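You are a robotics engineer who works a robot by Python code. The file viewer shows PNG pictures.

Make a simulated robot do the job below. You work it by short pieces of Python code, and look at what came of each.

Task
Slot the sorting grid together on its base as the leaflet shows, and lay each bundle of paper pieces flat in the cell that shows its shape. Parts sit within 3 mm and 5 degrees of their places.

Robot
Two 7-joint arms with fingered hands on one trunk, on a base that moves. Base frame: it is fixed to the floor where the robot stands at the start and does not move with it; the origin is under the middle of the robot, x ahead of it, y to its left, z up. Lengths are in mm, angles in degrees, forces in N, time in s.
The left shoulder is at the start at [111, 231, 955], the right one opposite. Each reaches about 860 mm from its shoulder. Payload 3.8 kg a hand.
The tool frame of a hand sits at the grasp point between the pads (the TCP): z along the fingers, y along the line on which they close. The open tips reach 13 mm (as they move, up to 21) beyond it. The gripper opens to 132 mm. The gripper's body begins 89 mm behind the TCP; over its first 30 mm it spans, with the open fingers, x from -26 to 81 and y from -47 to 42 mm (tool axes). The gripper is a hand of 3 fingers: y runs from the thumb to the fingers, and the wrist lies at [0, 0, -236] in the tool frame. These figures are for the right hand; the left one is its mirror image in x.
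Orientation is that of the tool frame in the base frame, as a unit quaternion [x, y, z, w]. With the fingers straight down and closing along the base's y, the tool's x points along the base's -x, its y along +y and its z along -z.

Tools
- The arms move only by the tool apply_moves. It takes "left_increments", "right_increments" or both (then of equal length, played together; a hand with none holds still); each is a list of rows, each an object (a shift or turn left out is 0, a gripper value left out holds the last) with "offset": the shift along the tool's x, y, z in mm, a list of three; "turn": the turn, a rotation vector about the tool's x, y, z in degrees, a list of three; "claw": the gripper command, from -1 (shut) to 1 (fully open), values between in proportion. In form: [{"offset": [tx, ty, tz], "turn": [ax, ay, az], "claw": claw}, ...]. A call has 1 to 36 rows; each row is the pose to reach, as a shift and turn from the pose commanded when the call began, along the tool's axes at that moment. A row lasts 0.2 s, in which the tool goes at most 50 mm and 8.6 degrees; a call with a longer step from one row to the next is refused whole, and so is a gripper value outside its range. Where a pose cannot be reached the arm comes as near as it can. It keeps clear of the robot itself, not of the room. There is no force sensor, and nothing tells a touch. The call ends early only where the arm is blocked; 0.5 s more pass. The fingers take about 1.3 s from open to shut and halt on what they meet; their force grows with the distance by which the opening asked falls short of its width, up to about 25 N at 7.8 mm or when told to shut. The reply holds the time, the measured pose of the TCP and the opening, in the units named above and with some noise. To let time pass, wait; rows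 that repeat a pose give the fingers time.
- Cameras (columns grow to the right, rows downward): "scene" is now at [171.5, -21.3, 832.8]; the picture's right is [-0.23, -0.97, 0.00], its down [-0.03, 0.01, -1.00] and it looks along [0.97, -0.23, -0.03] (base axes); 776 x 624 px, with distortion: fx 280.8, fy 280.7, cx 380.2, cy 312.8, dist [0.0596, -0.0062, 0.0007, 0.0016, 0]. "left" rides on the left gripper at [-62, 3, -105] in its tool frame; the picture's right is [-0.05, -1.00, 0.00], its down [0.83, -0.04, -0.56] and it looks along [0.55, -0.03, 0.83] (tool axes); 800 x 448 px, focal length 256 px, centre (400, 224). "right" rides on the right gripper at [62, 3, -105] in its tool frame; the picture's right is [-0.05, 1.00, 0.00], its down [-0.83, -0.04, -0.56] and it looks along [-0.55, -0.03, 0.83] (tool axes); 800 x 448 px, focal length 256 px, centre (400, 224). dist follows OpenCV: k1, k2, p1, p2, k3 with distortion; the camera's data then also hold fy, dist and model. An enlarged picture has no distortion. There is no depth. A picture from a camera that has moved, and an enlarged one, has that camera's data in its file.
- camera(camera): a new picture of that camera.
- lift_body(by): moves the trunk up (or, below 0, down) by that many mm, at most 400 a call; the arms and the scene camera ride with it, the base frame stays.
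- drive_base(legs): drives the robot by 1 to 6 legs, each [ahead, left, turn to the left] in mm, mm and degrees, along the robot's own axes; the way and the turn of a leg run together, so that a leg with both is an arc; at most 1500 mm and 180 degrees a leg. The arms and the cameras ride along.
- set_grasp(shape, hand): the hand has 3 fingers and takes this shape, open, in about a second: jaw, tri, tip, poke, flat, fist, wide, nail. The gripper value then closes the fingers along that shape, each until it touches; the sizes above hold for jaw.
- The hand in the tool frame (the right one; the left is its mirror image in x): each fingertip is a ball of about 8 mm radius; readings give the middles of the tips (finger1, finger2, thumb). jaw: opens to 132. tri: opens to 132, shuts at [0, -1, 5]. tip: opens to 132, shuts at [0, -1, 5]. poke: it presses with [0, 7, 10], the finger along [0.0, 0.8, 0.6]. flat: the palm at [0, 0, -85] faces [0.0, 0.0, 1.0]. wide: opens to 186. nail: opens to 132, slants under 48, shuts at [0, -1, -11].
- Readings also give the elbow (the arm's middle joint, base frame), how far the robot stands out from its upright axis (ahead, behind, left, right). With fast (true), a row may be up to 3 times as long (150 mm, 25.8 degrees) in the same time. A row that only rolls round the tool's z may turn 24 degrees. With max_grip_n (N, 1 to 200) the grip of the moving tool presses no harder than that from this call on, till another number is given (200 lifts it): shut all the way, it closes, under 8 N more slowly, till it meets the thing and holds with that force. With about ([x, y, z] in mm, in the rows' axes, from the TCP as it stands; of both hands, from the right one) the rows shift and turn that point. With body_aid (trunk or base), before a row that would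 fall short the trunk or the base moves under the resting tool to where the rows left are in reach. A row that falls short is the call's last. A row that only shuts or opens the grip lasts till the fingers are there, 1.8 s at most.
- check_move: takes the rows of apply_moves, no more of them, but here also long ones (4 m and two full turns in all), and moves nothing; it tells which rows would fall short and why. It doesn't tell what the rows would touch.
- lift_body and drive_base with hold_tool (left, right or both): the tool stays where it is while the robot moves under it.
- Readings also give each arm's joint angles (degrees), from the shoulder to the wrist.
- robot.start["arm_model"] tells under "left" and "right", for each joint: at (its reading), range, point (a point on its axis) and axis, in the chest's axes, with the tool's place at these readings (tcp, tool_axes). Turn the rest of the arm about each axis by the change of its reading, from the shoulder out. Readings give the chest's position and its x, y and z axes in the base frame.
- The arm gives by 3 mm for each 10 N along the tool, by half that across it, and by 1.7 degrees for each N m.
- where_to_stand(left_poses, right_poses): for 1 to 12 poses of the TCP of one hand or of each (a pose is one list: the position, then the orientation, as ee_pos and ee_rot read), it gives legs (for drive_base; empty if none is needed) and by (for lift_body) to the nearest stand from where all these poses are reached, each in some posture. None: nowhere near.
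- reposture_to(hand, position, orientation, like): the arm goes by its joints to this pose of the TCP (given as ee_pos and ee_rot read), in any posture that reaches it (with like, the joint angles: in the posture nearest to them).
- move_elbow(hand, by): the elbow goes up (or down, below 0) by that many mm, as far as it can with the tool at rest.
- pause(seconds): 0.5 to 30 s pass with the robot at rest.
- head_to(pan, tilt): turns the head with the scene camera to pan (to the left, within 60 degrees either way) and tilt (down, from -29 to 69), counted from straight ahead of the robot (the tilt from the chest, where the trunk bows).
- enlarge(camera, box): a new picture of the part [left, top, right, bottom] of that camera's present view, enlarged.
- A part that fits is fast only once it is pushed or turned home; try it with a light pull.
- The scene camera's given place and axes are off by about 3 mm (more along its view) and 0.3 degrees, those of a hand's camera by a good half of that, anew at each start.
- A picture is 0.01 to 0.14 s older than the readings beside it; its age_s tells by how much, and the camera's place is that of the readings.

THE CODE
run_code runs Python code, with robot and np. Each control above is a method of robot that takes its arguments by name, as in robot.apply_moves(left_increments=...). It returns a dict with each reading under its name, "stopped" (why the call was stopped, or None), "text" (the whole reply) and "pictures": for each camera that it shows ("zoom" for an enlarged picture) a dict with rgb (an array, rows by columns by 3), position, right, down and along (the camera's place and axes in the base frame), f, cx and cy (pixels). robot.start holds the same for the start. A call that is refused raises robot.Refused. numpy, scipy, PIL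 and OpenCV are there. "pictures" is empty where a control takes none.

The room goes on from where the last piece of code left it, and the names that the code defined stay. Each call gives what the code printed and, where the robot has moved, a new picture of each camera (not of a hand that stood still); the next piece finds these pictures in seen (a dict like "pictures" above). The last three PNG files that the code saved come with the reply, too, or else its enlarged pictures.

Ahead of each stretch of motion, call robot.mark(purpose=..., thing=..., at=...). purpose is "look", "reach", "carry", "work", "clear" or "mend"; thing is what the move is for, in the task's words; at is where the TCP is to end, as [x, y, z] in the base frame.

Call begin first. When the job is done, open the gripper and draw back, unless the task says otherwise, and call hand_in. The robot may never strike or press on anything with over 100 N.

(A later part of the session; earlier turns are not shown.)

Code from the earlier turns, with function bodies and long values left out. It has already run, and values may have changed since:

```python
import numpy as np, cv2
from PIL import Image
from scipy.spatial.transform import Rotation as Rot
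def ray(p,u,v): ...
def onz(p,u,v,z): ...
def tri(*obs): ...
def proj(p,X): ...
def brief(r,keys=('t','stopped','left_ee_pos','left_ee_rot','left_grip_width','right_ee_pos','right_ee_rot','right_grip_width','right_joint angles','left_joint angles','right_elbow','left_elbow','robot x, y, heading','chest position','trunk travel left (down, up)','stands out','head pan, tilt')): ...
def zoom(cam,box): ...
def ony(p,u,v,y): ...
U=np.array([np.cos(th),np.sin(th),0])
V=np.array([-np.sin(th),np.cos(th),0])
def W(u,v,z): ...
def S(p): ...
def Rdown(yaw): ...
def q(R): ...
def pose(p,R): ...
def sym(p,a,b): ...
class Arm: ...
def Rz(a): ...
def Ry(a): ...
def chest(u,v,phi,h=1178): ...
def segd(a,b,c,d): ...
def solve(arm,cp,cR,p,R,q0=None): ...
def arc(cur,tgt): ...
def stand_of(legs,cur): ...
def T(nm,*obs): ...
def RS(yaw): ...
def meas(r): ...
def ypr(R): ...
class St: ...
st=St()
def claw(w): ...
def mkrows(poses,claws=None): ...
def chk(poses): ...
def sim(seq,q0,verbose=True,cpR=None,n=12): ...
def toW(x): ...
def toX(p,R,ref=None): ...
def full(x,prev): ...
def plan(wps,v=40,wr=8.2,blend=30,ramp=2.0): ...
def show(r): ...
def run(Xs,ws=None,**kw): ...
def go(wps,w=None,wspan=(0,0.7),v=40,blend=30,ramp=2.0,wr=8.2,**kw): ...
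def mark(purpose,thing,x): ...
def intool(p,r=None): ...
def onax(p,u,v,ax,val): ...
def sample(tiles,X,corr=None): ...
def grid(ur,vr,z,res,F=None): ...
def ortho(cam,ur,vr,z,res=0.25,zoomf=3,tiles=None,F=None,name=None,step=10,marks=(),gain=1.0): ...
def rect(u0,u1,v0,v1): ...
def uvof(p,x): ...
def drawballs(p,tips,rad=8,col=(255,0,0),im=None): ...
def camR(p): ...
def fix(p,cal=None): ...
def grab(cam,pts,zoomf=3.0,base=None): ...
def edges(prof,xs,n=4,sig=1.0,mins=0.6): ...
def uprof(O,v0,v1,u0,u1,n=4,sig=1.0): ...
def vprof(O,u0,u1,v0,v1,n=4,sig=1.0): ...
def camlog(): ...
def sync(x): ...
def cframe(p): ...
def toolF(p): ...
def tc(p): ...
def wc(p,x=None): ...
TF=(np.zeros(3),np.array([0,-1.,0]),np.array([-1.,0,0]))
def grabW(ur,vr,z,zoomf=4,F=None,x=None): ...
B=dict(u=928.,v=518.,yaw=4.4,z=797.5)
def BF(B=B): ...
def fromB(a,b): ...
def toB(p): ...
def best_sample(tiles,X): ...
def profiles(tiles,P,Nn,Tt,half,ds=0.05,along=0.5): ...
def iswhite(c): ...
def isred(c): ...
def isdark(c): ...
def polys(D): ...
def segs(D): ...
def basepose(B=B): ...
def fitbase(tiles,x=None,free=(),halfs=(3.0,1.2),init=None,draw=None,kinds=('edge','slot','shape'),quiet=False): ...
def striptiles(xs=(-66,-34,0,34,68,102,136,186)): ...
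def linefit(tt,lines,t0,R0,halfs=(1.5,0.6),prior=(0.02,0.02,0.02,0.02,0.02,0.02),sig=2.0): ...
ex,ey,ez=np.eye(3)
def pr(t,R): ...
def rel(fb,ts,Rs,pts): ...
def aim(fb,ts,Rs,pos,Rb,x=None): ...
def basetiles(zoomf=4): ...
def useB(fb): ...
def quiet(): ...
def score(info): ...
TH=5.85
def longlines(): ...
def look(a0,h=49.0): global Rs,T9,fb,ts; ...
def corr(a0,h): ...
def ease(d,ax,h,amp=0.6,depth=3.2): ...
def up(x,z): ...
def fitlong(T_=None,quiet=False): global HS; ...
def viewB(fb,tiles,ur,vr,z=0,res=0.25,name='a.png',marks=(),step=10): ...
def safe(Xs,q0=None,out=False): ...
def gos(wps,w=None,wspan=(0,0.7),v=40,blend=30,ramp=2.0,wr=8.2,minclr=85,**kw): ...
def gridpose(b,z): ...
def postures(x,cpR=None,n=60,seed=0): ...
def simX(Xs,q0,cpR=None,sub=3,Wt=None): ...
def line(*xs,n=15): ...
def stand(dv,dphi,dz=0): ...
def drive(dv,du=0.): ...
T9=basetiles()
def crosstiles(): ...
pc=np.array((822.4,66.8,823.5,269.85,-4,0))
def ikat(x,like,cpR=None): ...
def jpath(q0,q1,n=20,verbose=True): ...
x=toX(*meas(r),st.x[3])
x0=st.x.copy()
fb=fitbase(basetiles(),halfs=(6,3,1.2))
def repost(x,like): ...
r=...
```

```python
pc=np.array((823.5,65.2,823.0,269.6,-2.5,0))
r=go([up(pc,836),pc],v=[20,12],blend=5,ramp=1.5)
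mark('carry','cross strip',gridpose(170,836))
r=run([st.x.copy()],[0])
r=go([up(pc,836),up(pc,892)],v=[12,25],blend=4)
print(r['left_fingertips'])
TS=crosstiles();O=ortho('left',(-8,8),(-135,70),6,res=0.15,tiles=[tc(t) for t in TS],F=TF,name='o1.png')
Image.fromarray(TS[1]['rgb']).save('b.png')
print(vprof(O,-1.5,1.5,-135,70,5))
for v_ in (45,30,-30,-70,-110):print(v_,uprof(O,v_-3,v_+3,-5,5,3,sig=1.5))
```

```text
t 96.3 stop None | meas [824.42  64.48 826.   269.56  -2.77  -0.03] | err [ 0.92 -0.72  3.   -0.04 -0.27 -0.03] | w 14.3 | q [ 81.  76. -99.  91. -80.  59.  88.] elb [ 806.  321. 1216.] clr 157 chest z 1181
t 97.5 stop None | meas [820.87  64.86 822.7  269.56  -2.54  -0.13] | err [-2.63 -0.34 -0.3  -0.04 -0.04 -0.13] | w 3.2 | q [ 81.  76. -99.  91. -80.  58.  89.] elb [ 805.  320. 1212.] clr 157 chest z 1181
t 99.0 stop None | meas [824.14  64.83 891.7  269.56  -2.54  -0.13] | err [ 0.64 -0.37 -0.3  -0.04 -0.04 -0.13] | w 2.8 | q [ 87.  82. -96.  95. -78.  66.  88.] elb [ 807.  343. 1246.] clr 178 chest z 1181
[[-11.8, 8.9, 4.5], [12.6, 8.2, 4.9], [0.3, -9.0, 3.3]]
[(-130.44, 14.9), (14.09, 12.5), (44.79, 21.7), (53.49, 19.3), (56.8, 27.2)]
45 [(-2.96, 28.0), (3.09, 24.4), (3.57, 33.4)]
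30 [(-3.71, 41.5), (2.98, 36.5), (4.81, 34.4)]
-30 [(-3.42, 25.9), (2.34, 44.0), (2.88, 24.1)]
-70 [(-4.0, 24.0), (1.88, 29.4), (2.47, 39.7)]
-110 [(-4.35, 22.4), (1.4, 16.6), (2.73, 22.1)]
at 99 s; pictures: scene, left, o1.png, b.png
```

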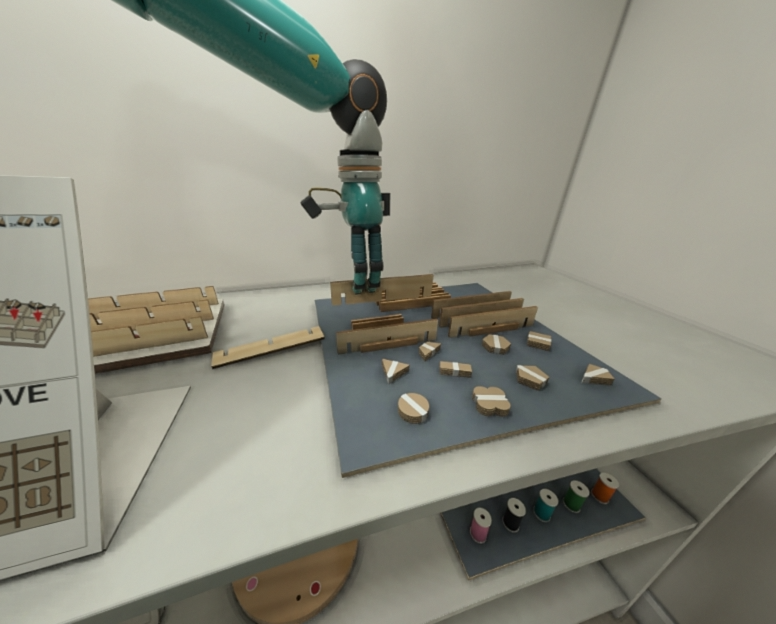

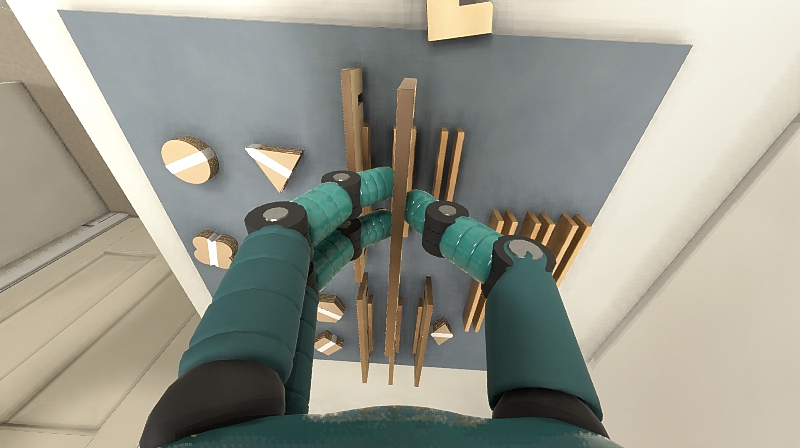

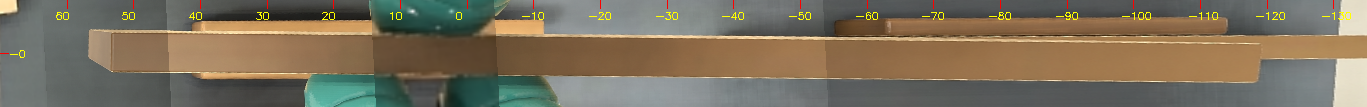

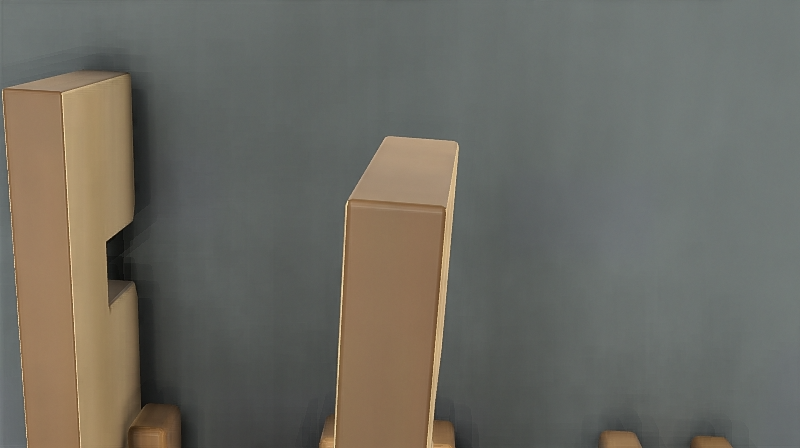

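```python
LC=87.0
def crosslines():
    L=[]
    for a,b in((-85,-60),(-6,85)):
        for X in np.arange(a,b,2.5):L.append(((X,TH/2,0),ex,ey,0,'top+'))
    for d in np.arange(4,38,2.):L.append(((-LC,TH/2,d),ez,ey,0,'wall'))
    for y in(-1.5,-0.5,0.5,1.5):
        L.append(((-LC,y,0),ey,ex,0,'n_top'));L.append(((-LC,y,40),ey,ex,0,'n_bot'));L.append(((LC,y,0),ey,ex,0,'end'))
    return L
HC=(np.array([34.3,0.6,-6.0]),Rot.from_rotvec(np.radians([4.1,0,0.5])).as_matrix())
def fitcross(T_=None):
    global HC
    T_=T_ or crosstiles();tt=[tc(t) for t in T_];L=crosslines();best=None
    for x_,z_,l_ in [(0,0,0)]+[(x_,z_,l_) for x_ in (0,-1.5,1.5) for z_ in (0,-1.5,1.5) for l_ in (0,1.5,-1.5)]:
        t,R,info=linefit(tt,L,HC[0]+[x_,0,z_],HC[1]@Rot.from_rotvec([np.radians(l_),0,0]).as_matrix(),prior=(0.02,0.02,0.03,0.02,0.1,0.02))
        s=sum(min(v[0],8) for k,v in info.items() if abs(v[1])<0.3 and v[2]<0.2)-sum(abs(v[1])+v[2] for v in info.values())
        if best is None or s>best[0]:best=(s,t,R,info)
        if s>27.3:break
    s,t,R,info=best;HC=(t,R);print('cross',pr(t,R),'score %.1f'%s,{str(k):v for k,v in info.items() if s<27.3});return t,R
ts,Rs=fitcross(TS)
RC=np.diag([1.,-1,-1])
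def crossgoal(b,h,ts,Rs):
    bp,bR=basepose();R=bR@RC@Rs.T;return toX(bp+bR@np.array([0,b,h+40.])-R@ts,R,364)
g=crossgoal(170,47,ts,Rs);print(g)
gm=(st.x+up(g,892))/2+[50,0,0,0,0,0]
Xs=plan([gm,up(g,892),g],v=[36,36,10],wr=6.5,blend=[150,3,0],ramp=3);print(len(Xs),safe(Xs),safe(np.vstack([Xs,line(g,up(g,834))])),chk([toW(x) for x in np.vstack([Xs,line(g,up(g,834),n=3)])]).split('\n')[0])
```

```text
cross t [33.36  0.61 -6.45]  pitch 0.81 yaw 0.593 lean -3.96 score 27.9 {}
[882.81 686.15 880.08 365.15  -3.96   0.76]
22 (138, np.float64(0.0), array([  86.,  142., -141.,   77.,  -44.,   51.,   80.]), array([ 643.,  631., 1286.])) (99, np.float64(3.0), array([ 103.,  147., -147.,   73.,  -59.,   54.,   86.]), array([ 633.,  648., 1236.])) every row is in reach
at 99 s; pictures: scene
```

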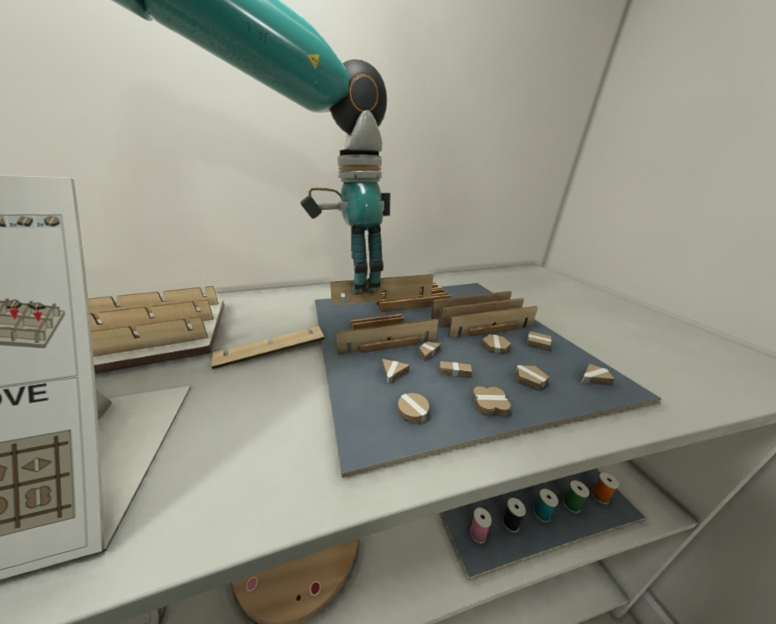

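```python
g[5]-=0.33
r=run(plan([gm,up(g,892),g],v=[36,36,10],wr=6.5,blend=[150,3,0],ramp=3))
NOT=[(-68,0,40),(0,0,40),(68,0,40),(0,0,0)]
def lookc(b,h=43):
    global fb,ts,Rs,T9
    T9=basetiles();fb=fitbase(T9,halfs=(5,3,1.2));ts,Rs=fitcross();print(rel(fb,ts,Rs,NOT).ravel());g=aim(fb,ts,Rs,(0,b,h+40),RC);print('corr',g-st.x);return g
if r['left_grip_width']>1:g=lookc(170)
quiet()
```

```text
t 103.7 stop None | meas [882.25 684.33 878.9  364.91  -3.89   0.24] | err [-0.56 -1.82 -1.18 -0.23  0.08 -0.19] | w 2.8 | q [  73.  134. -144.   77.  -23.   46.   69.] elb [ 676.  601. 1311.] clr 148 chest z 1182
base fit n 466 mad 0.021 | centre [930.06 519.07 799.74] yaw 4.632 tilt [-0.11 -0.26] {} {'diamond': 53, 'edge': 146, 'rect': 94, 'slot': 28, 'trap': 90, 'tri': 55}
cross t [33.79  0.51 -7.28]  pitch 4.44 yaw 0.337 lean -4.28 score 24.0 {'top+': (45, 0.0, 0.03), 'wall': (17, -0.0, 0.01), 'n_top': (4, -0.0, 0.0), 'n_bot': (4, -0.0, 0.0)}
[-70.59 170.76  53.35  -2.75 170.65  48.77  65.1  170.53  44.18  -0.05 170.25  88.67]
corr [ 0.66 -0.39 -7.93  0.17 -0.6   3.86]
at 104 s; pictures: scene, left, z.png
```

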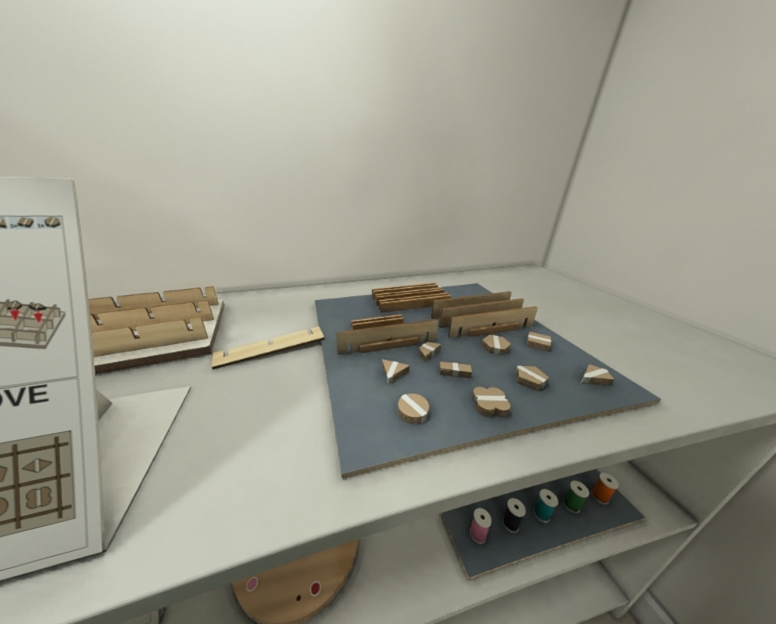

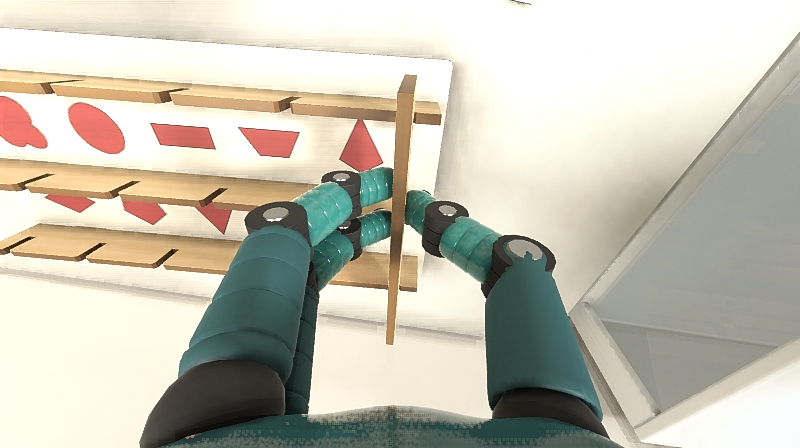

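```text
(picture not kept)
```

```python
def fitcross(T_=None):
    global HC
    T_=T_ or crosstiles();tt=[tc(t) for t in T_];L=crosslines();best=None
    piv=np.array([0,0,4.])
    for x_,z_,l_,p_ in [(0,0,0,0)]+[(x_,z_,l_,p_) for l_ in (0,1.5,-1.5) for x_ in (0,-1.5,1.5) for z_ in (0,-1.5,1.5,3) for p_ in (0,1,2,3,4,5,-1,-2,-3,-4,7,9)][1:300]:
        Rp=Rot.from_rotvec([0,np.radians(-p_),0]).as_matrix()
        t,R,info=linefit(tt,L,piv+Rp@(HC[0]+[x_,0,z_]-piv),Rp@HC[1]@Rot.from_rotvec([np.radians(l_),0,0]).as_matrix(),prior=(0.02,0.02,0.02,0.02,0.02,0.02))
        s=sum(min(v[0],8) for k,v in info.items() if abs(v[1])<0.3 and v[2]<0.2)-sum(abs(v[1])+v[2] for v in info.values())
        zp=(t+R@[-34,0,0])[2]
        if not -9.5<zp<-3:s-=5
        if best is None or s>best[0]:best=(s,t,R,info)
        if s>27.3:break
    s,t,R,info=best;HC=(t,R);print('cross',pr(t,R),'top at grip %.1f'%(t+R@[-34,0,0])[2],'score %.1f'%s,{str(k):v for k,v in info.items() if s<27.3});return t,R
TS=crosstiles();ts,Rs=fitcross(TS);print(rel(fb,ts,Rs,NOT).ravel());print(aim(fb,ts,Rs,(0,170,83),RC)-st.x)
def overlay(p,t,R,lines):
    im=p['rgb'].copy();uv=proj(tc(p),t+np.array([l[0] for l in lines],float)@R.T)
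    for a in uv:cv2.circle(im,(int(a[0]*16-8),int(a[1]*16-8)),24,(0,0,255),-1,cv2.LINE_AA,4)
    return im
Image.fromarray(np.vstack([overlay(TS[i],ts,Rs,crosslines()) for i in (1,4)])).save('a.png')
```

```text
cross t [34.14  0.53 -3.5 ]  pitch 4.72 yaw 0.340 lean -4.40 top at grip -6.3 score 27.9 {}
[-70.37 170.61  49.93  -2.55 170.47  45.01  65.27 170.33  40.1    0.34 169.99  84.91]
[ 0.03 -0.16 -4.36  0.21 -0.72  4.14]
at 104 s; pictures: a.png
```

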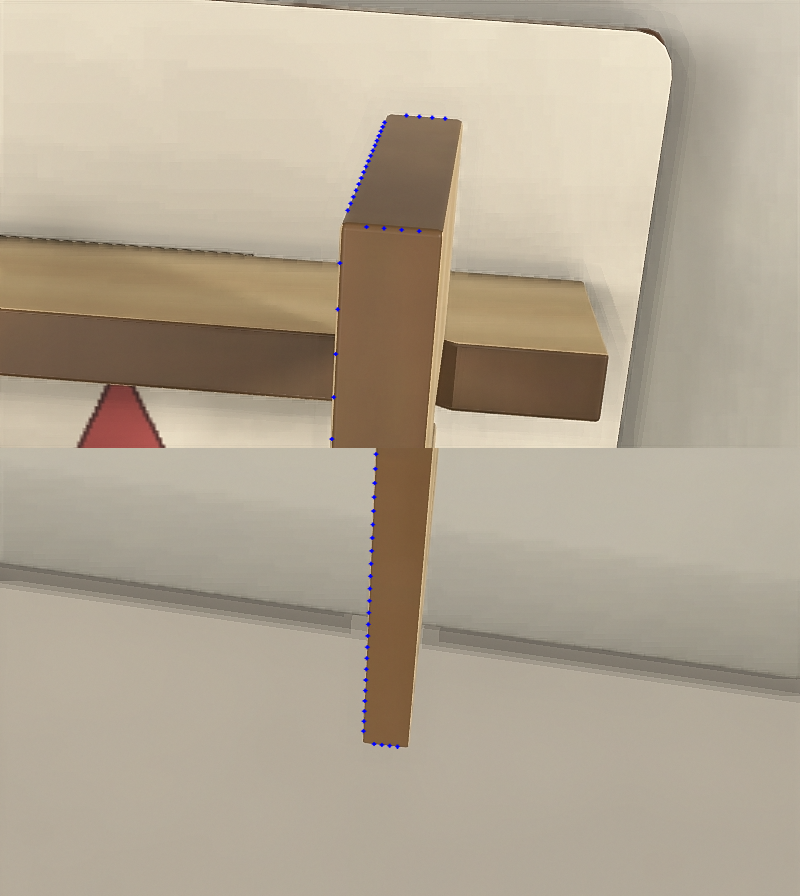

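```python
g=aim(fb,ts,Rs,(0,170,84),RC)
mark('work','cross strip',up(g,g[2]-44))
Xs=plan([g,up(g,g[2]-16)],v=[4,5],wr=1.6,blend=[1,0],ramp=1.5);print(len(Xs),safe(np.vstack([Xs,line(g,up(g,g[2]-46))])))
r=run(Xs)
g2=lookc(170,h=0);quiet()
```

```text
8 (96, np.float64(7.8), array([  98.,  147., -147.,   78.,  -56.,   46.,   86.]), array([ 627.,  649., 1251.]))
t 105.8 stop None | meas [882.12 684.92 860.2  365.56  -5.02   4.64] | err [-0.71 -1.08 -0.52  0.2  -0.34  0.07] | w 2.8 | q [  84.  140. -147.   79.  -35.   42.   74.] elb [ 648.  625. 1292.] clr 120 chest z 1182
base fit n 415 mad 0.025 | centre [929.41 518.67 798.04] yaw 4.503 tilt [-0.32  0.04] {} {'diamond': 30, 'edge': 126, 'rect': 94, 'slot': 33, 'trap': 90, 'tri': 42}
cross t [34.15  0.56 -3.5 ]  pitch 4.77 yaw 0.343 lean -4.44 top at grip -6.3 score 27.9 {}
[-67.81 170.31  28.6    0.19 170.67  28.78  68.19 171.04  28.97   0.09 170.87  68.78]
corr [ -0.21  -0.65 -28.69  -0.15   0.27  -0.16]
at 106 s; pictures: scene, left, z.png
```

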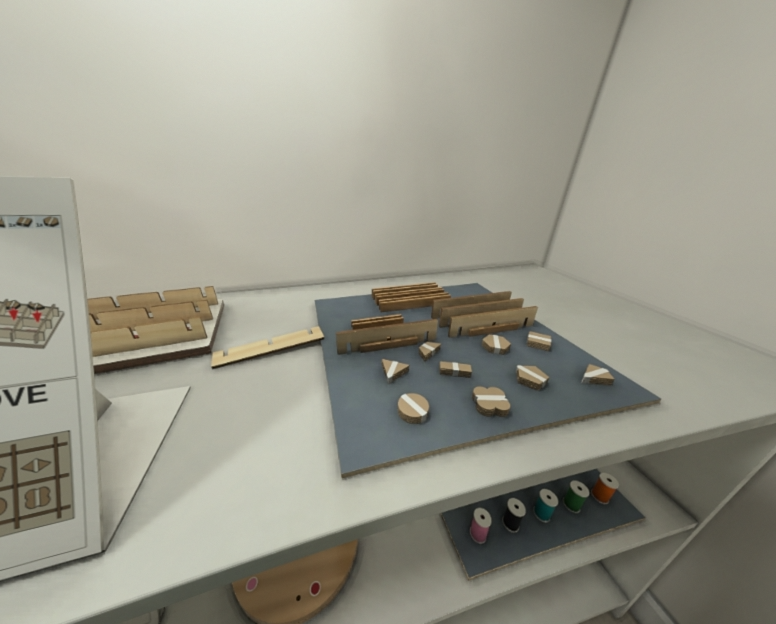

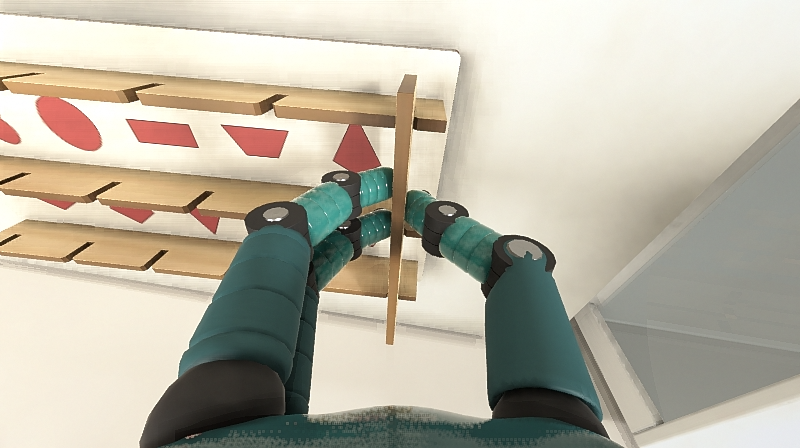

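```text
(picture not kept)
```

```python
gd=np.r_[g2[:2],g2[2]-2.5,st.x[3:]]
Xs=plan([gd],v=5,ramp=1.5)
for k in range(1,len(Xs)+1):print(Xs[k-1][2].round(1),safe(Xs[:k]))
print(chk([toW(x) for x in Xs]))
```

```text
859.1 (119, np.float64(0.0), array([  84.,  140., -147.,   79.,  -35.,   41.,   74.]), array([ 650.,  626., 1290.]))
854.7 (114, np.float64(0.0), array([  88.,  143., -147.,   78.,  -41.,   43.,   78.]), array([ 642.,  634., 1280.]))
849.9 (108, np.float64(0.0), array([  92.,  144., -147.,   78.,  -46.,   44.,   80.]), array([ 636.,  639., 1270.]))
845.1 (103, np.float64(0.0), array([  95.,  146., -147.,   77.,  -50.,   45.,   82.]), array([ 632.,  644., 1261.]))
840.3 (97, np.float64(0.0), array([  97.,  147., -147.,   77.,  -53.,   46.,   84.]), array([ 628.,  648., 1252.]))
835.5 (97, np.float64(3.7), array([  97.,  147., -147.,   77.,  -54.,   46.,   85.]), array([ 628.,  648., 1252.]))
831.1 (96, np.float64(7.0), array([  98.,  147., -147.,   78.,  -55.,   46.,   86.]), array([ 628.,  648., 1251.]))
829.5 (96, np.float64(8.3), array([  98.,  147., -147.,   78.,  -56.,   46.,   86.]), array([ 628.,  648., 1251.]))
left hand would fall short: row 6, 7, 8 (row 6: joint 2, 3 at its end (1 is at the shoulder); short by 7.0 mm and 0.0 degrees; another posture of the arm reaches the last pose; with body_aid the robot looks for a place from which the rows are in reach)
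left fingertips at the last pose, as now bent (base frame): [[992.0, 482.0, 824.0], [1016.0, 479.0, 826.0], [1006.0, 497.0, 826.0]]
at 106 s; pictures: scene
```

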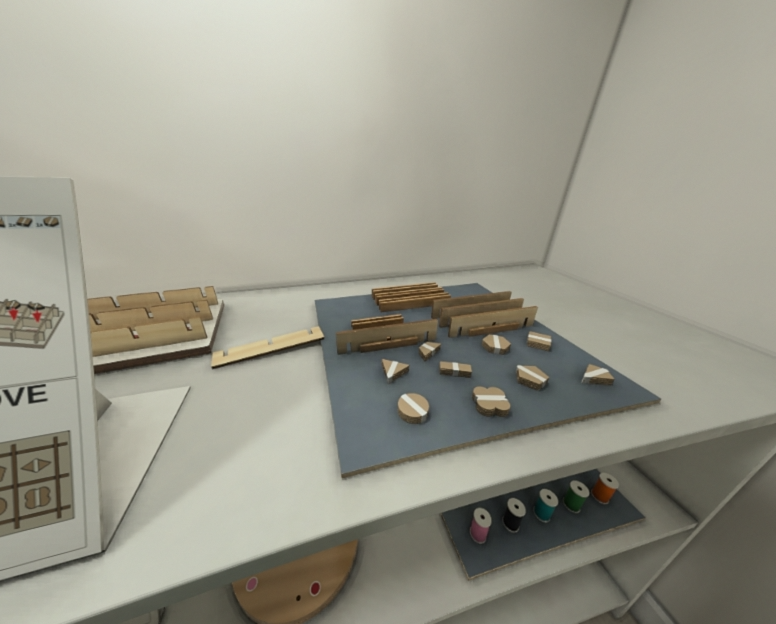

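```python
for drx,dry in ((2,0),(3,0),(4,0),(0,-3),(2,-2),(3,-2)):
    Xs=plan([up(gd,848),gd+[0,0,0,0,drx,dry]],v=5,ramp=1.5,blend=2);print(drx,dry,safe(Xs),chk([toW(x) for x in Xs]).split('\n')[0][:60])
```

```text
2 0 (94, np.float64(4.9), array([  98.,  147., -147.,   79.,  -59.,   46.,   89.]), array([ 629.,  648., 1250.])) left hand would fall short: row 6, 7, 8 (row 6: joint 2, 3 a
3 0 (94, np.float64(3.3), array([  98.,  147., -147.,   79.,  -61.,   45.,   91.]), array([ 629.,  648., 1249.])) left hand would fall short: row 6, 7, 8 (row 6: joint 2, 3 a
4 0 (93, np.float64(1.7), array([  99.,  147., -147.,   80.,  -63.,   45.,   92.]), array([ 629.,  648., 1248.])) left hand would fall short: row 7, 8 (row 7: joint 2, 3 at i
0 -3 (99, np.float64(8.2), array([ 101.,  147., -147.,   74.,  -58.,   52.,   87.]), array([ 632.,  647., 1240.])) left hand would fall short: row 6, 7, 8 (row 6: joint 2, 3 a
2 -2 (96, np.float64(4.8), array([ 101.,  147., -147.,   76.,  -61.,   49.,   89.]), array([ 631.,  648., 1243.])) left hand would fall short: row 6, 7, 8 (row 6: joint 2, 3 a
3 -2 (96, np.float64(3.2), array([ 101.,  147., -147.,   77.,  -62.,   49.,   91.]), array([ 631.,  648., 1242.])) left hand would fall short: row 6, 7, 8 (row 6: joint 2, 3 a
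at 106 s; pictures: scene
```

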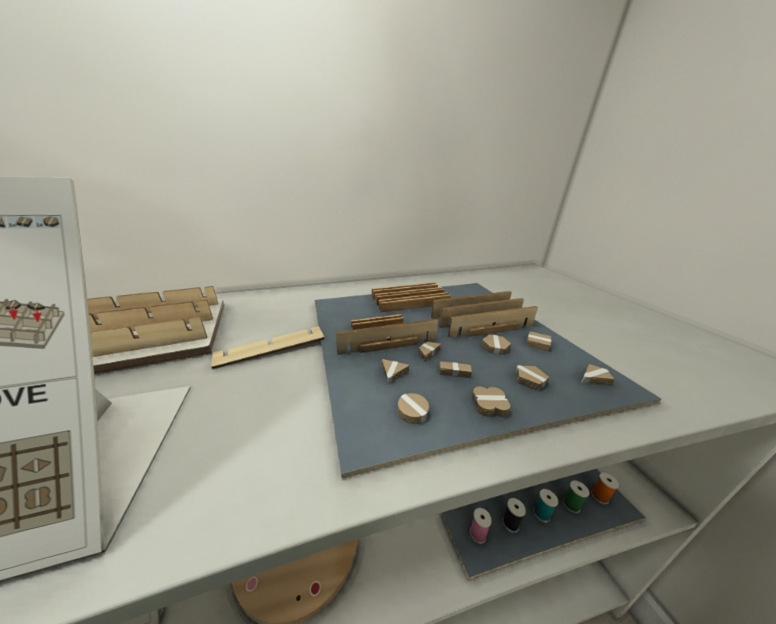

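```python
Xs=plan([up(gd,847),gd+[0,0,0,0,5.8,0]],v=5,ramp=1.5,blend=2,wr=1.5);print(safe(Xs));t=chk([toW(x) for x in Xs]).split('\n')[0];print(t)
if 'every row' in t:
    r=run(Xs)
    HC=(HC[0],HC[1]@Rot.from_rotvec([np.radians(-5.5),0,0]).as_matrix())
    g2=lookc(170,h=0)
    Image.fromarray(zoom('left',[300,40,480,140])['rgb']).save('a.png')
```

```text
(93, np.float64(0.0), array([  98.,  147., -147.,   81.,  -66.,   45.,   95.]), array([ 631.,  647., 1249.]))
every row is in reach
t 107.8 stop None | meas [883.07 684.81 831.9  365.09   0.97   4.65] | err [ 0.44 -0.54  2.37 -0.27 -0.15  0.08] | w 2.9 | q [  98.  147. -146.   81.  -67.   45.   96.] elb [ 630.  646. 1249.] clr 94 chest z 1183
base fit n 303 mad 0.023 | centre [929.72 518.96 795.53] yaw 4.624 tilt [-0.48 -0.01] {} {'edge': 86, 'rect': 94, 'slot': 14, 'trap': 90, 'tri': 19}
cross t [34.04  0.23 -3.44]  pitch 4.44 yaw 0.805 lean -1.00 top at grip -6.1 score 27.8 {}
[-67.79 171.27  -0.5    0.21 171.23   0.2   68.21 171.19   0.9   -0.2  169.75  40.17]
corr [ 0.14  0.02  0.18  0.15 -2.12 -0.62]
at 108 s; pictures: scene, left, a.png
```

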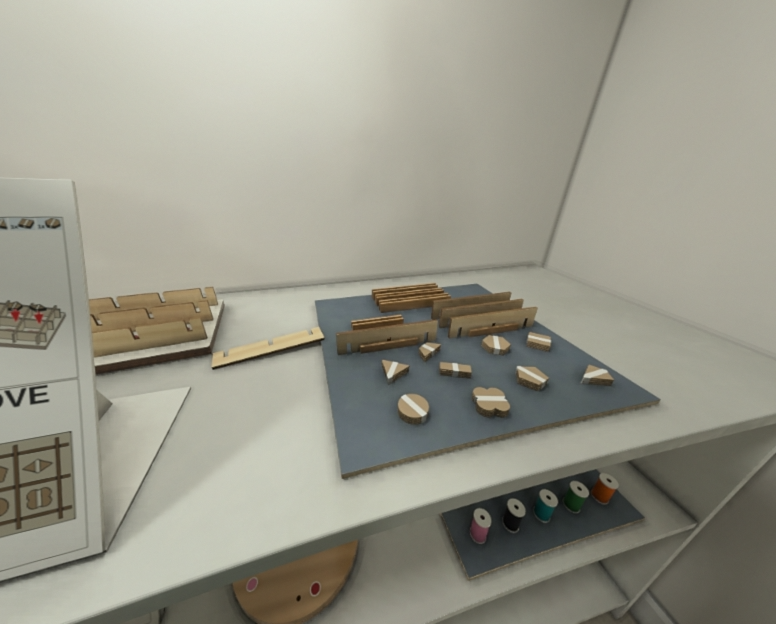

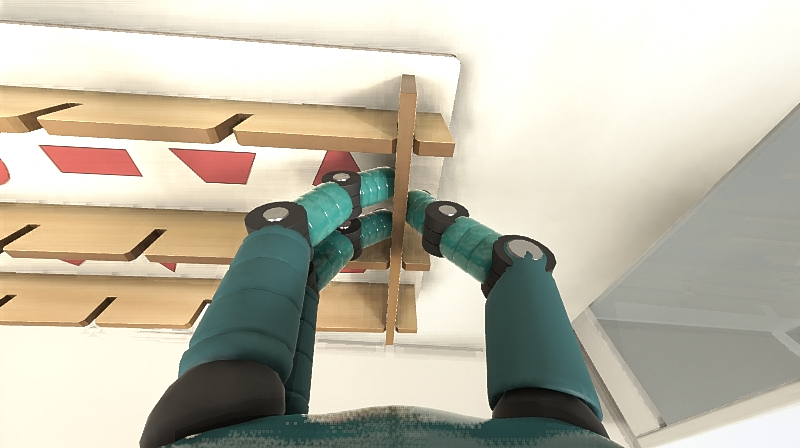

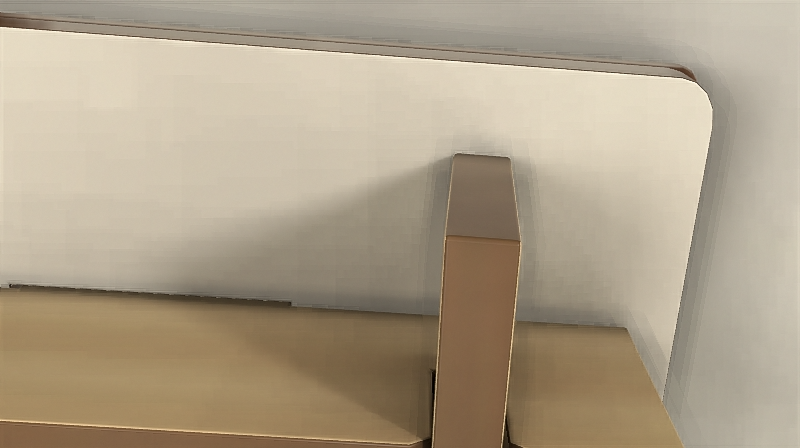

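```python
def letgo(thing,w=16,rise=2.5,z=875):
    x0=st.x.copy();mark('clear',thing,up(x0,z))
    return run([x0+[0,0,rise*0.4,0,0,0],x0+[0,0,rise,0,0,0]],[7,w]),x0
r,x0=letgo('cross strip')
pc=np.array((787.3,65.2,823.0,269.6,-2.5,0))
mark('reach','cross strip',pc)
gm=(up(x0,872)+up(pc,872))/2+[60,0,0,0,0,0]
wps=[up(x0,872),gm,up(pc,872),up(pc,838),pc];kw=dict(v=[20,45,45,22,12],blend=[15,150,20,5,0])
print(len(plan(wps,**kw)),safe(plan(wps,**kw)))
r=gos(wps,w=18,**kw)
```

```text
t 108.7 stop None | meas [882.69 685.65 831.   365.2    0.96   4.65] | err [ 0.06  0.3  -1.03 -0.15 -0.16  0.09] | w 12.4 | q [  98.  147. -147.   81.  -67.   45.   96.] elb [ 630.  646. 1249.] clr 94 chest z 1183
21 (97, np.float64(0.0), array([  88.,   75., -108.,   98.,  -81.,   54.,   96.]), array([ 803.,  309., 1232.]))
t 113.3 stop None | meas [787.4   65.57 822.1  269.72  -2.43   0.1 ] | err [ 0.1   0.37 -0.9   0.12  0.07  0.1 ] | w 18.2 | q [ 71.  77. -84.  98. -89.  64.  97.] elb [ 807.  335. 1191.] clr 138 chest z 1181
at 113 s; pictures: scene, left
```

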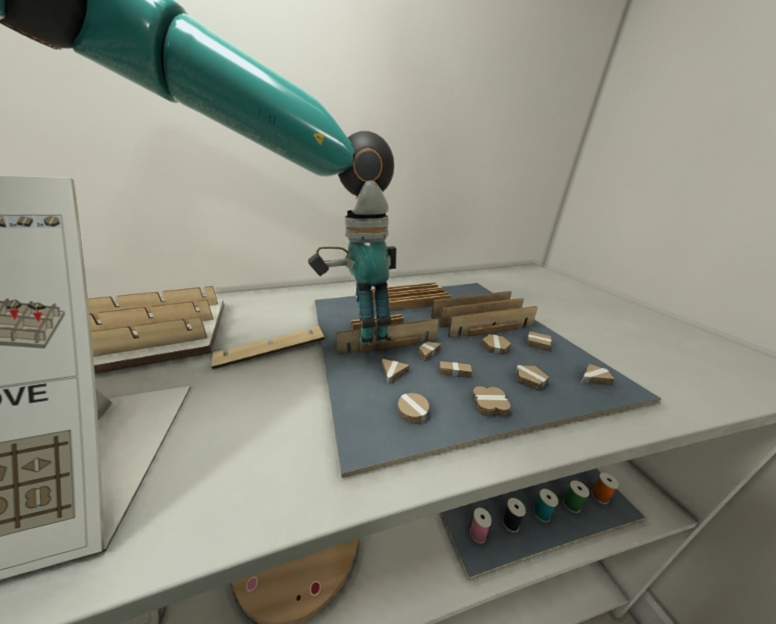

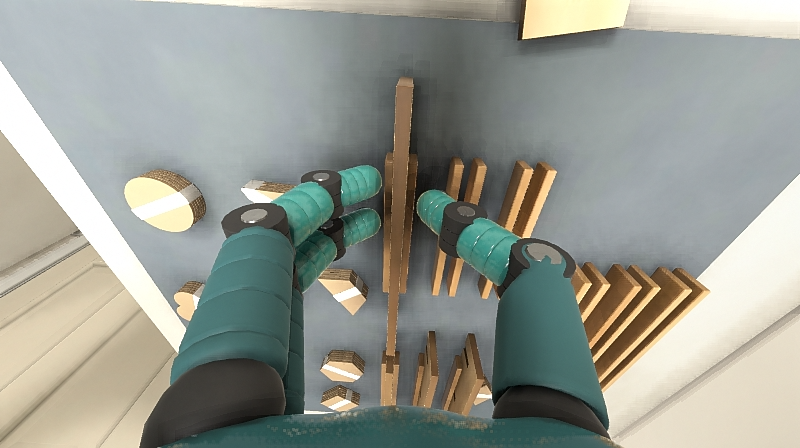

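```python
HC0=(np.array([33.8,0.5,-4.5]),Rot.from_rotvec(np.radians([4.2,-3.0,0.35])).as_matrix())
def carrycross(pc,b,du=50):
    global HC
    mark('carry','cross strip',gridpose(b,832))
    r=run([st.x.copy()],[0])
    HC=HC0;g=crossgoal(b,50,*HC);g[5]-=0.33;zc=897
    gm=(up(pc,zc)+up(g,zc))/2+[du,0,0,0,0,0]
    r=gos([up(pc,836),up(pc,zc),gm,up(g,zc),g],v=[12,25,38,38,10],wr=6.8,blend=[4,15,150,5,0],ramp=2.5)
    if r['left_grip_width']<1:print('EMPTY');return None
    return lookc(b,h=44)
g=carrycross(pc,102);quiet()
```

```text
t 114.6 stop None | meas [787.48  65.69 822.2  269.89  -2.35   0.17] | err [ 0.18  0.49 -0.8   0.29  0.15  0.17] | w 2.0 | q [ 71.  77. -84.  98. -89.  64.  97.] elb [ 809.  336. 1189.] clr 138 chest z 1181
t 119.4 stop None | meas [887.75 618.45 882.8  364.88  -3.97   2.77] | err [-0.14 -0.01 -0.92 -0.08  0.25  0.12] | w 2.6 | q [  65.  136. -129.   91.  -34.   38.   84.] elb [ 665.  595. 1330.] clr 151 chest z 1182
base fit n 445 mad 0.025 | centre [929.43 518.06 799.61] yaw 4.576 tilt [-0.29 -0.41] {} {'diamond': 54, 'edge': 176, 'rect': 94, 'slot': 32, 'trap': 89}
cross t [33.04  0.9  -6.12]  pitch 0.50 yaw 0.349 lean -3.70 top at grip -6.4 score 27.9 {}
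[-67.36 102.4   49.66   0.58 102.5   52.59  68.51 102.59  55.52  -1.15 102.55  92.55]
corr [ 0.84 -0.49 -7.13 -0.    0.1  -2.47]
at 119 s; pictures: scene, left, z.png
```

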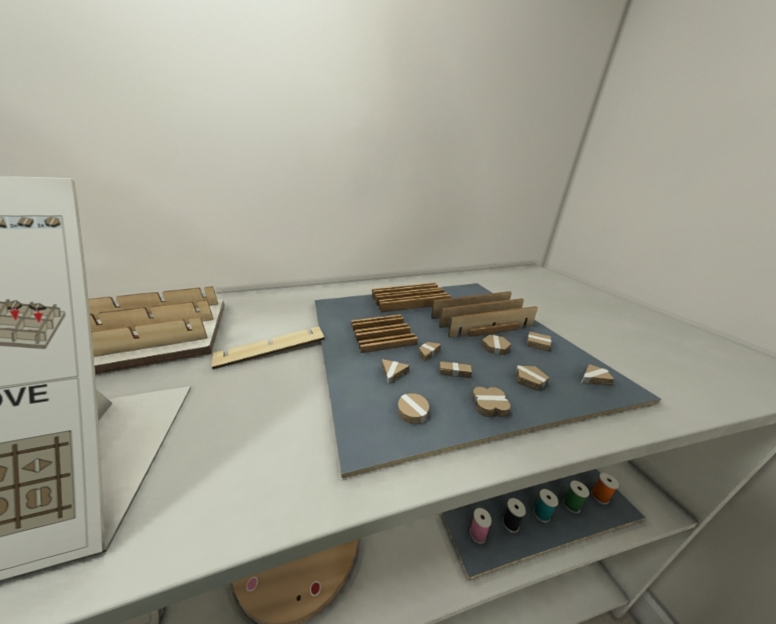

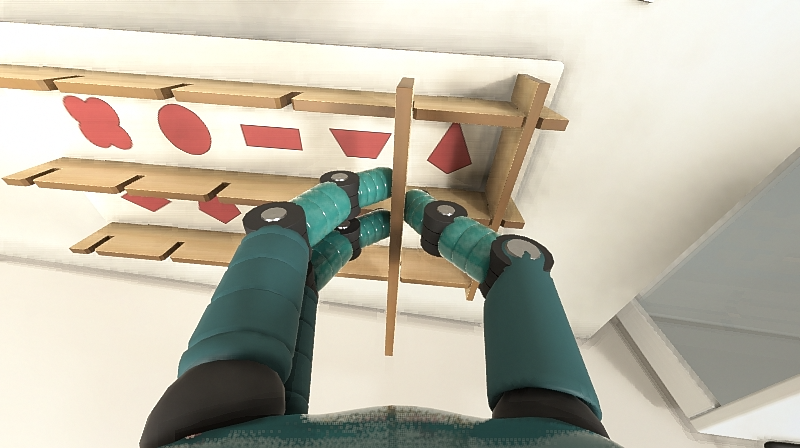

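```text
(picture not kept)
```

```python
def insertcross(b):
    g=aim(fb,ts,Rs,(0,b,84),RC)
    mark('work','cross strip',up(g,g[2]-44))
    r=gos([g,up(g,g[2]-16)],v=[5,5],wr=1.6,blend=[1,0],ramp=1.5)
    g2=lookc(b,h=0);P=rel(fb,ts,Rs,NOT)
    if np.abs(P[:3,2]-28).max()>3 or np.abs(P[:3,1]-b).max()>1.6 or abs(P[1,0])>1.6:print('CHECK');return False
    gd=np.r_[g2[:2],g2[2]-2.5,st.x[3:]]
    r=gos([gd],v=6,ramp=1.5)
    lookc(b,h=0);P=rel(fb,ts,Rs,NOT);return np.abs(P[:3,2]).max()<1.6
ok=insertcross(102);print(ok);quiet()
```

```text
t 121.1 stop None | meas [887.8  617.74 861.2  365.03  -4.11   0.36] | err [-0.94 -0.23  0.61  0.07  0.    0.18] | w 2.2 | q [  69.  132. -136.   87.  -30.   39.   82.] elb [ 686.  588. 1316.] clr 145 chest z 1182
base fit n 411 mad 0.024 | centre [929.14 517.91 798.75] yaw 4.450 tilt [-0.39 -0.17] {} {'diamond': 45, 'edge': 146, 'rect': 94, 'slot': 38, 'square': 19, 'trap': 69}
cross t [33.04  0.85 -6.1 ]  pitch 0.52 yaw 0.351 lean -3.65 top at grip -6.4 score 27.9 {}
[-67.9  102.22  28.3    0.1  102.37  28.39  68.1  102.52  28.49   0.04 102.58  68.39]
corr [ -0.2   -0.57 -28.34  -0.12   0.3   -0.08]
t 122.8 stop None | meas [888.81 616.83 831.   365.03  -4.11   0.36] | err [ 0.28 -0.56  1.25  0.07  0.    0.18] | w 2.6 | q [  75.  128. -145.   85.  -25.   35.   78.] elb [ 705.  582. 1296.] clr 130 chest z 1181
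base fit n 313 mad 0.021 | centre [929.23 518.4  797.1 ] yaw 4.430 tilt [-0.49 -0.21] {} {'diamond': 12, 'edge': 101, 'rect': 94, 'slot': 31, 'square': 27, 'trap': 48}
cross t [33.01  0.86 -6.58]  pitch 0.52 yaw 0.228 lean -3.93 top at grip -6.9 score 27.7 {}
[-68.15 101.32  -0.46  -0.15 101.64  -0.25  67.85 101.96  -0.05  -0.27 101.63  39.75]
corr [ 0.21  0.55  0.35 -0.26 -0.02 -0.17]
True
at 123 s; pictures: scene, left, z.png
```

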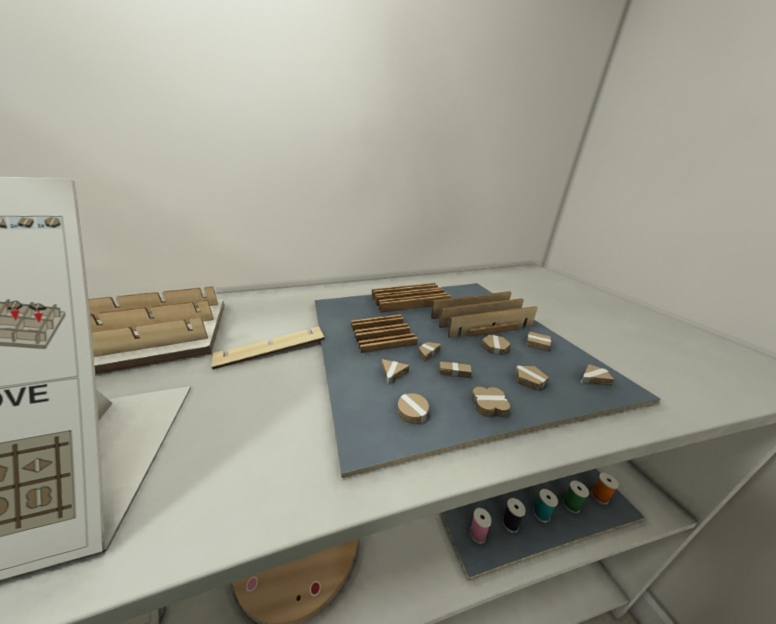

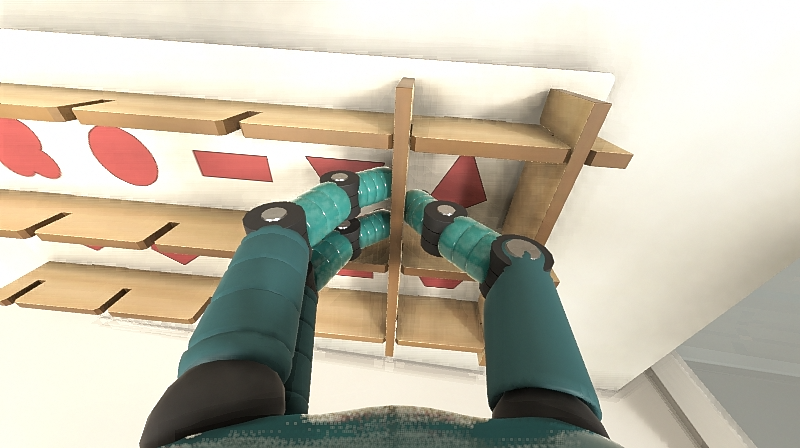

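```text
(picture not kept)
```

```python
def drive(dv,du=0.):
    c0=st.r['robot x, y, heading'];t=np.r_[c0[:2],0]+dv*V+du*U;m0=toX(*meas(st.r),st.x[3])
    r=robot.drive_base(legs=[arc(c0,[t[0],t[1],c0[2]])]);st.r=r;m1=toX(*meas(r),st.x[3]);d=m1-m0
    sync(st.x+[d[0],d[1],0,d[3],0,0]);c1=r['robot x, y, heading']
    print('stand',S(np.r_[c1[:2],0]),c1[2]+11.9,'moved',d);st.m=show(r);return r
r,x0=letgo('cross strip')
r=go([up(x0,874)],v=22,ramp=1.5)
pc=np.array((859.0,-135.2,823.0,269.6,-2.5,0))
mark('reach','cross strip',pc)
r=drive(-60)
x0=st.x.copy()
for du in (0,50,100):
    gm=(x0+up(pc,872))/2+[du,0,0,0,0,0]
    wps=[gm,up(pc,872),up(pc,848)];kw=dict(v=[45,45,20],blend=[150,20,0])
    print(du,len(plan(wps,**kw)),safe(plan(wps,**kw)))
```

```text
t 123.7 stop None | meas [887.16 618.84 831.3  365.03  -4.11   0.36] | err [-1.37  1.44 -0.95  0.07  0.    0.18] | w 12.7 | q [  75.  128. -145.   85.  -25.   35.   78.] elb [ 704.  582. 1298.] clr 130 chest z 1183
t 125.0 stop None | meas [888.13 618.12 872.6  365.03  -4.11   0.36] | err [-0.4   0.73 -1.4   0.07  0.    0.18] | w 16.7 | q [  66.  133. -132.   88.  -32.   40.   83.] elb [ 682.  593. 1322.] clr 151 chest z 1183
stand [263.87 211.46   0.  ] -61.300000000000004 moved [  1.16 -59.34   0.4   -0.    -0.12  -0.11]
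t 126.5 stop None | meas [889.29 558.78 873.   365.03  -4.23   0.25] | err [-0.4   0.73 -1.    0.07 -0.12  0.07] | w 16.7 | q [  66.  133. -132.   88.  -32.   40.   83.] elb [ 680.  528. 1324.] clr 152 chest z 1182
0 19 (145, np.float64(0.0), array([ 78.,  49., -76.,  46., -85.,  78.,  72.]), array([ 758.,  135., 1148.]))
50 19 (151, np.float64(0.0), array([ 79.,  49., -80.,  46., -81.,  76.,  72.]), array([ 758.,  133., 1154.]))
100 19 (156, np.float64(0.0), array([ 81.,  50., -85.,  46., -77.,  75.,  72.]), array([ 757.,  131., 1161.]))
at 127 s; pictures: scene, right, left
```

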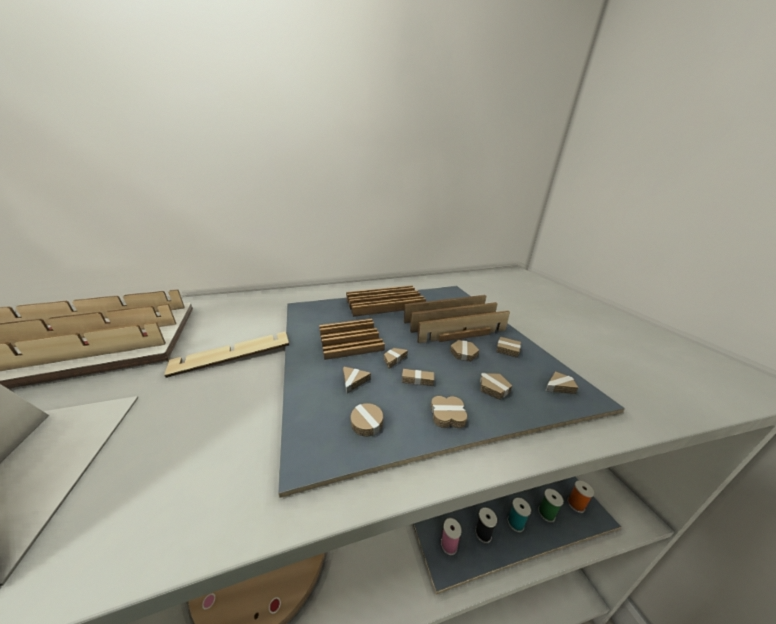

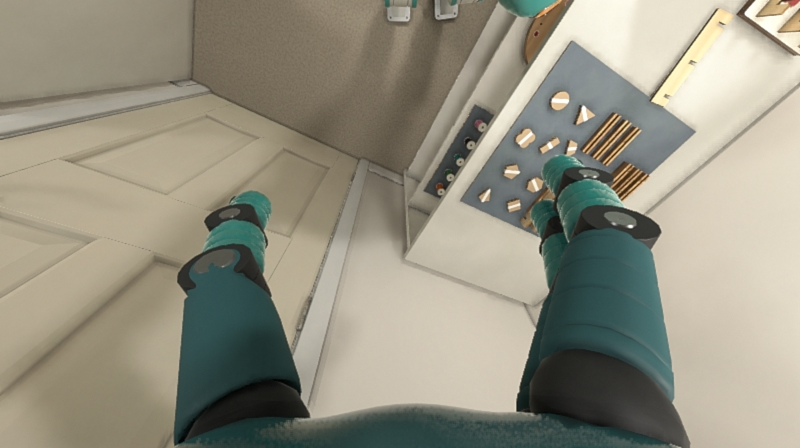

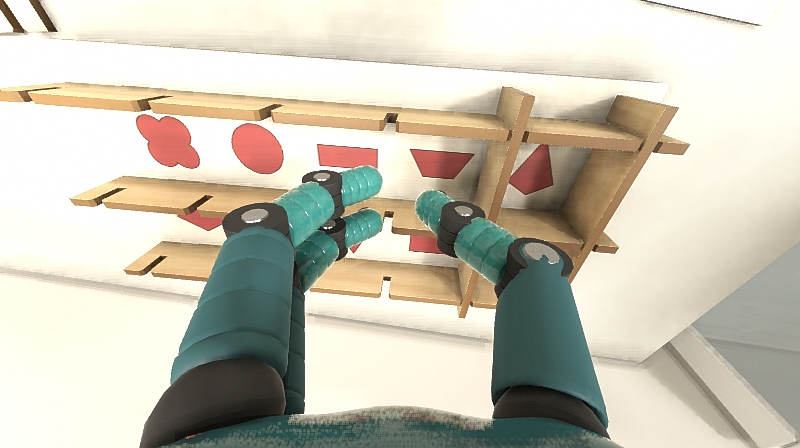

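```python
fb=fitbase(basetiles(),halfs=(6,3,1.2))
B.update(u=929.4,v=518.5,z=799.7,yaw=4.5)
dd=np.array([B['u'],B['v']])-S(fb['bp'])[:2];print(dd)
sync(st.x+np.r_[dd,0,0,0,0]);x0=st.x.copy()
gm=(x0+up(pc,872))/2+[70,0,0,0,0,0]
r=gos([gm,up(pc,872),up(pc,848)],w=15,v=[45,45,20],blend=[150,20,0])
def rackcheck(pc):
    TS=crosstiles();O=ortho('left',(pc[0]-45,pc[0]+45),(pc[1]-135,pc[1]+70),826.7,res=0.2,tiles=[wc(t) for t in TS],name='o1.png')
    for v_ in (42,25,-45,-75,-110):print(v_,uprof(O,pc[1]+v_-4,pc[1]+v_+4,pc[0]-6,pc[0]+6,3))
    print(vprof(O,pc[0]-1,pc[0]+1.5,pc[1]-135,pc[1]+70,5))
rackcheck(pc)
```

```text
base fit n 442 mad 0.018 | centre [929.88 517.96 799.25] yaw 4.484 tilt [-0.37 -0.17] {} {'diamond': 37, 'edge': 168, 'rect': 76, 'slot': 43, 'square': 39, 'trap': 63, 'tri': 16}
[-0.48  0.54]
t 130.7 stop None | meas [ 857.44 -136.32  847.3   269.56   -2.61   -0.04] | err [-1.56 -1.12 -0.7  -0.04 -0.11 -0.04] | w 16.1 | q [ 80.  50. -83.  47. -79.  75.  73.] elb [ 759.  132. 1157.] clr 186 chest z 1184
42 [(856.87, 37.0), (862.95, 44.0), (864.24, 6.4)]
25 [(856.64, 17.1), (862.6, 34.3), (863.09, 52.3)]
-45 [(856.44, 33.2), (862.42, 37.7), (862.95, 65.5)]
-75 [(856.42, 54.0), (862.66, 37.9), (864.53, 3.6)]
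-110 [(854.14, 1.0), (856.48, 45.6), (862.36, 51.1)]
[(-256.02, 48.2), (-220.47, 43.0), (-157.93, 21.9), (-134.46, 24.3), (-78.3, 20.7)]
at 131 s; pictures: scene, left, o1.png
```

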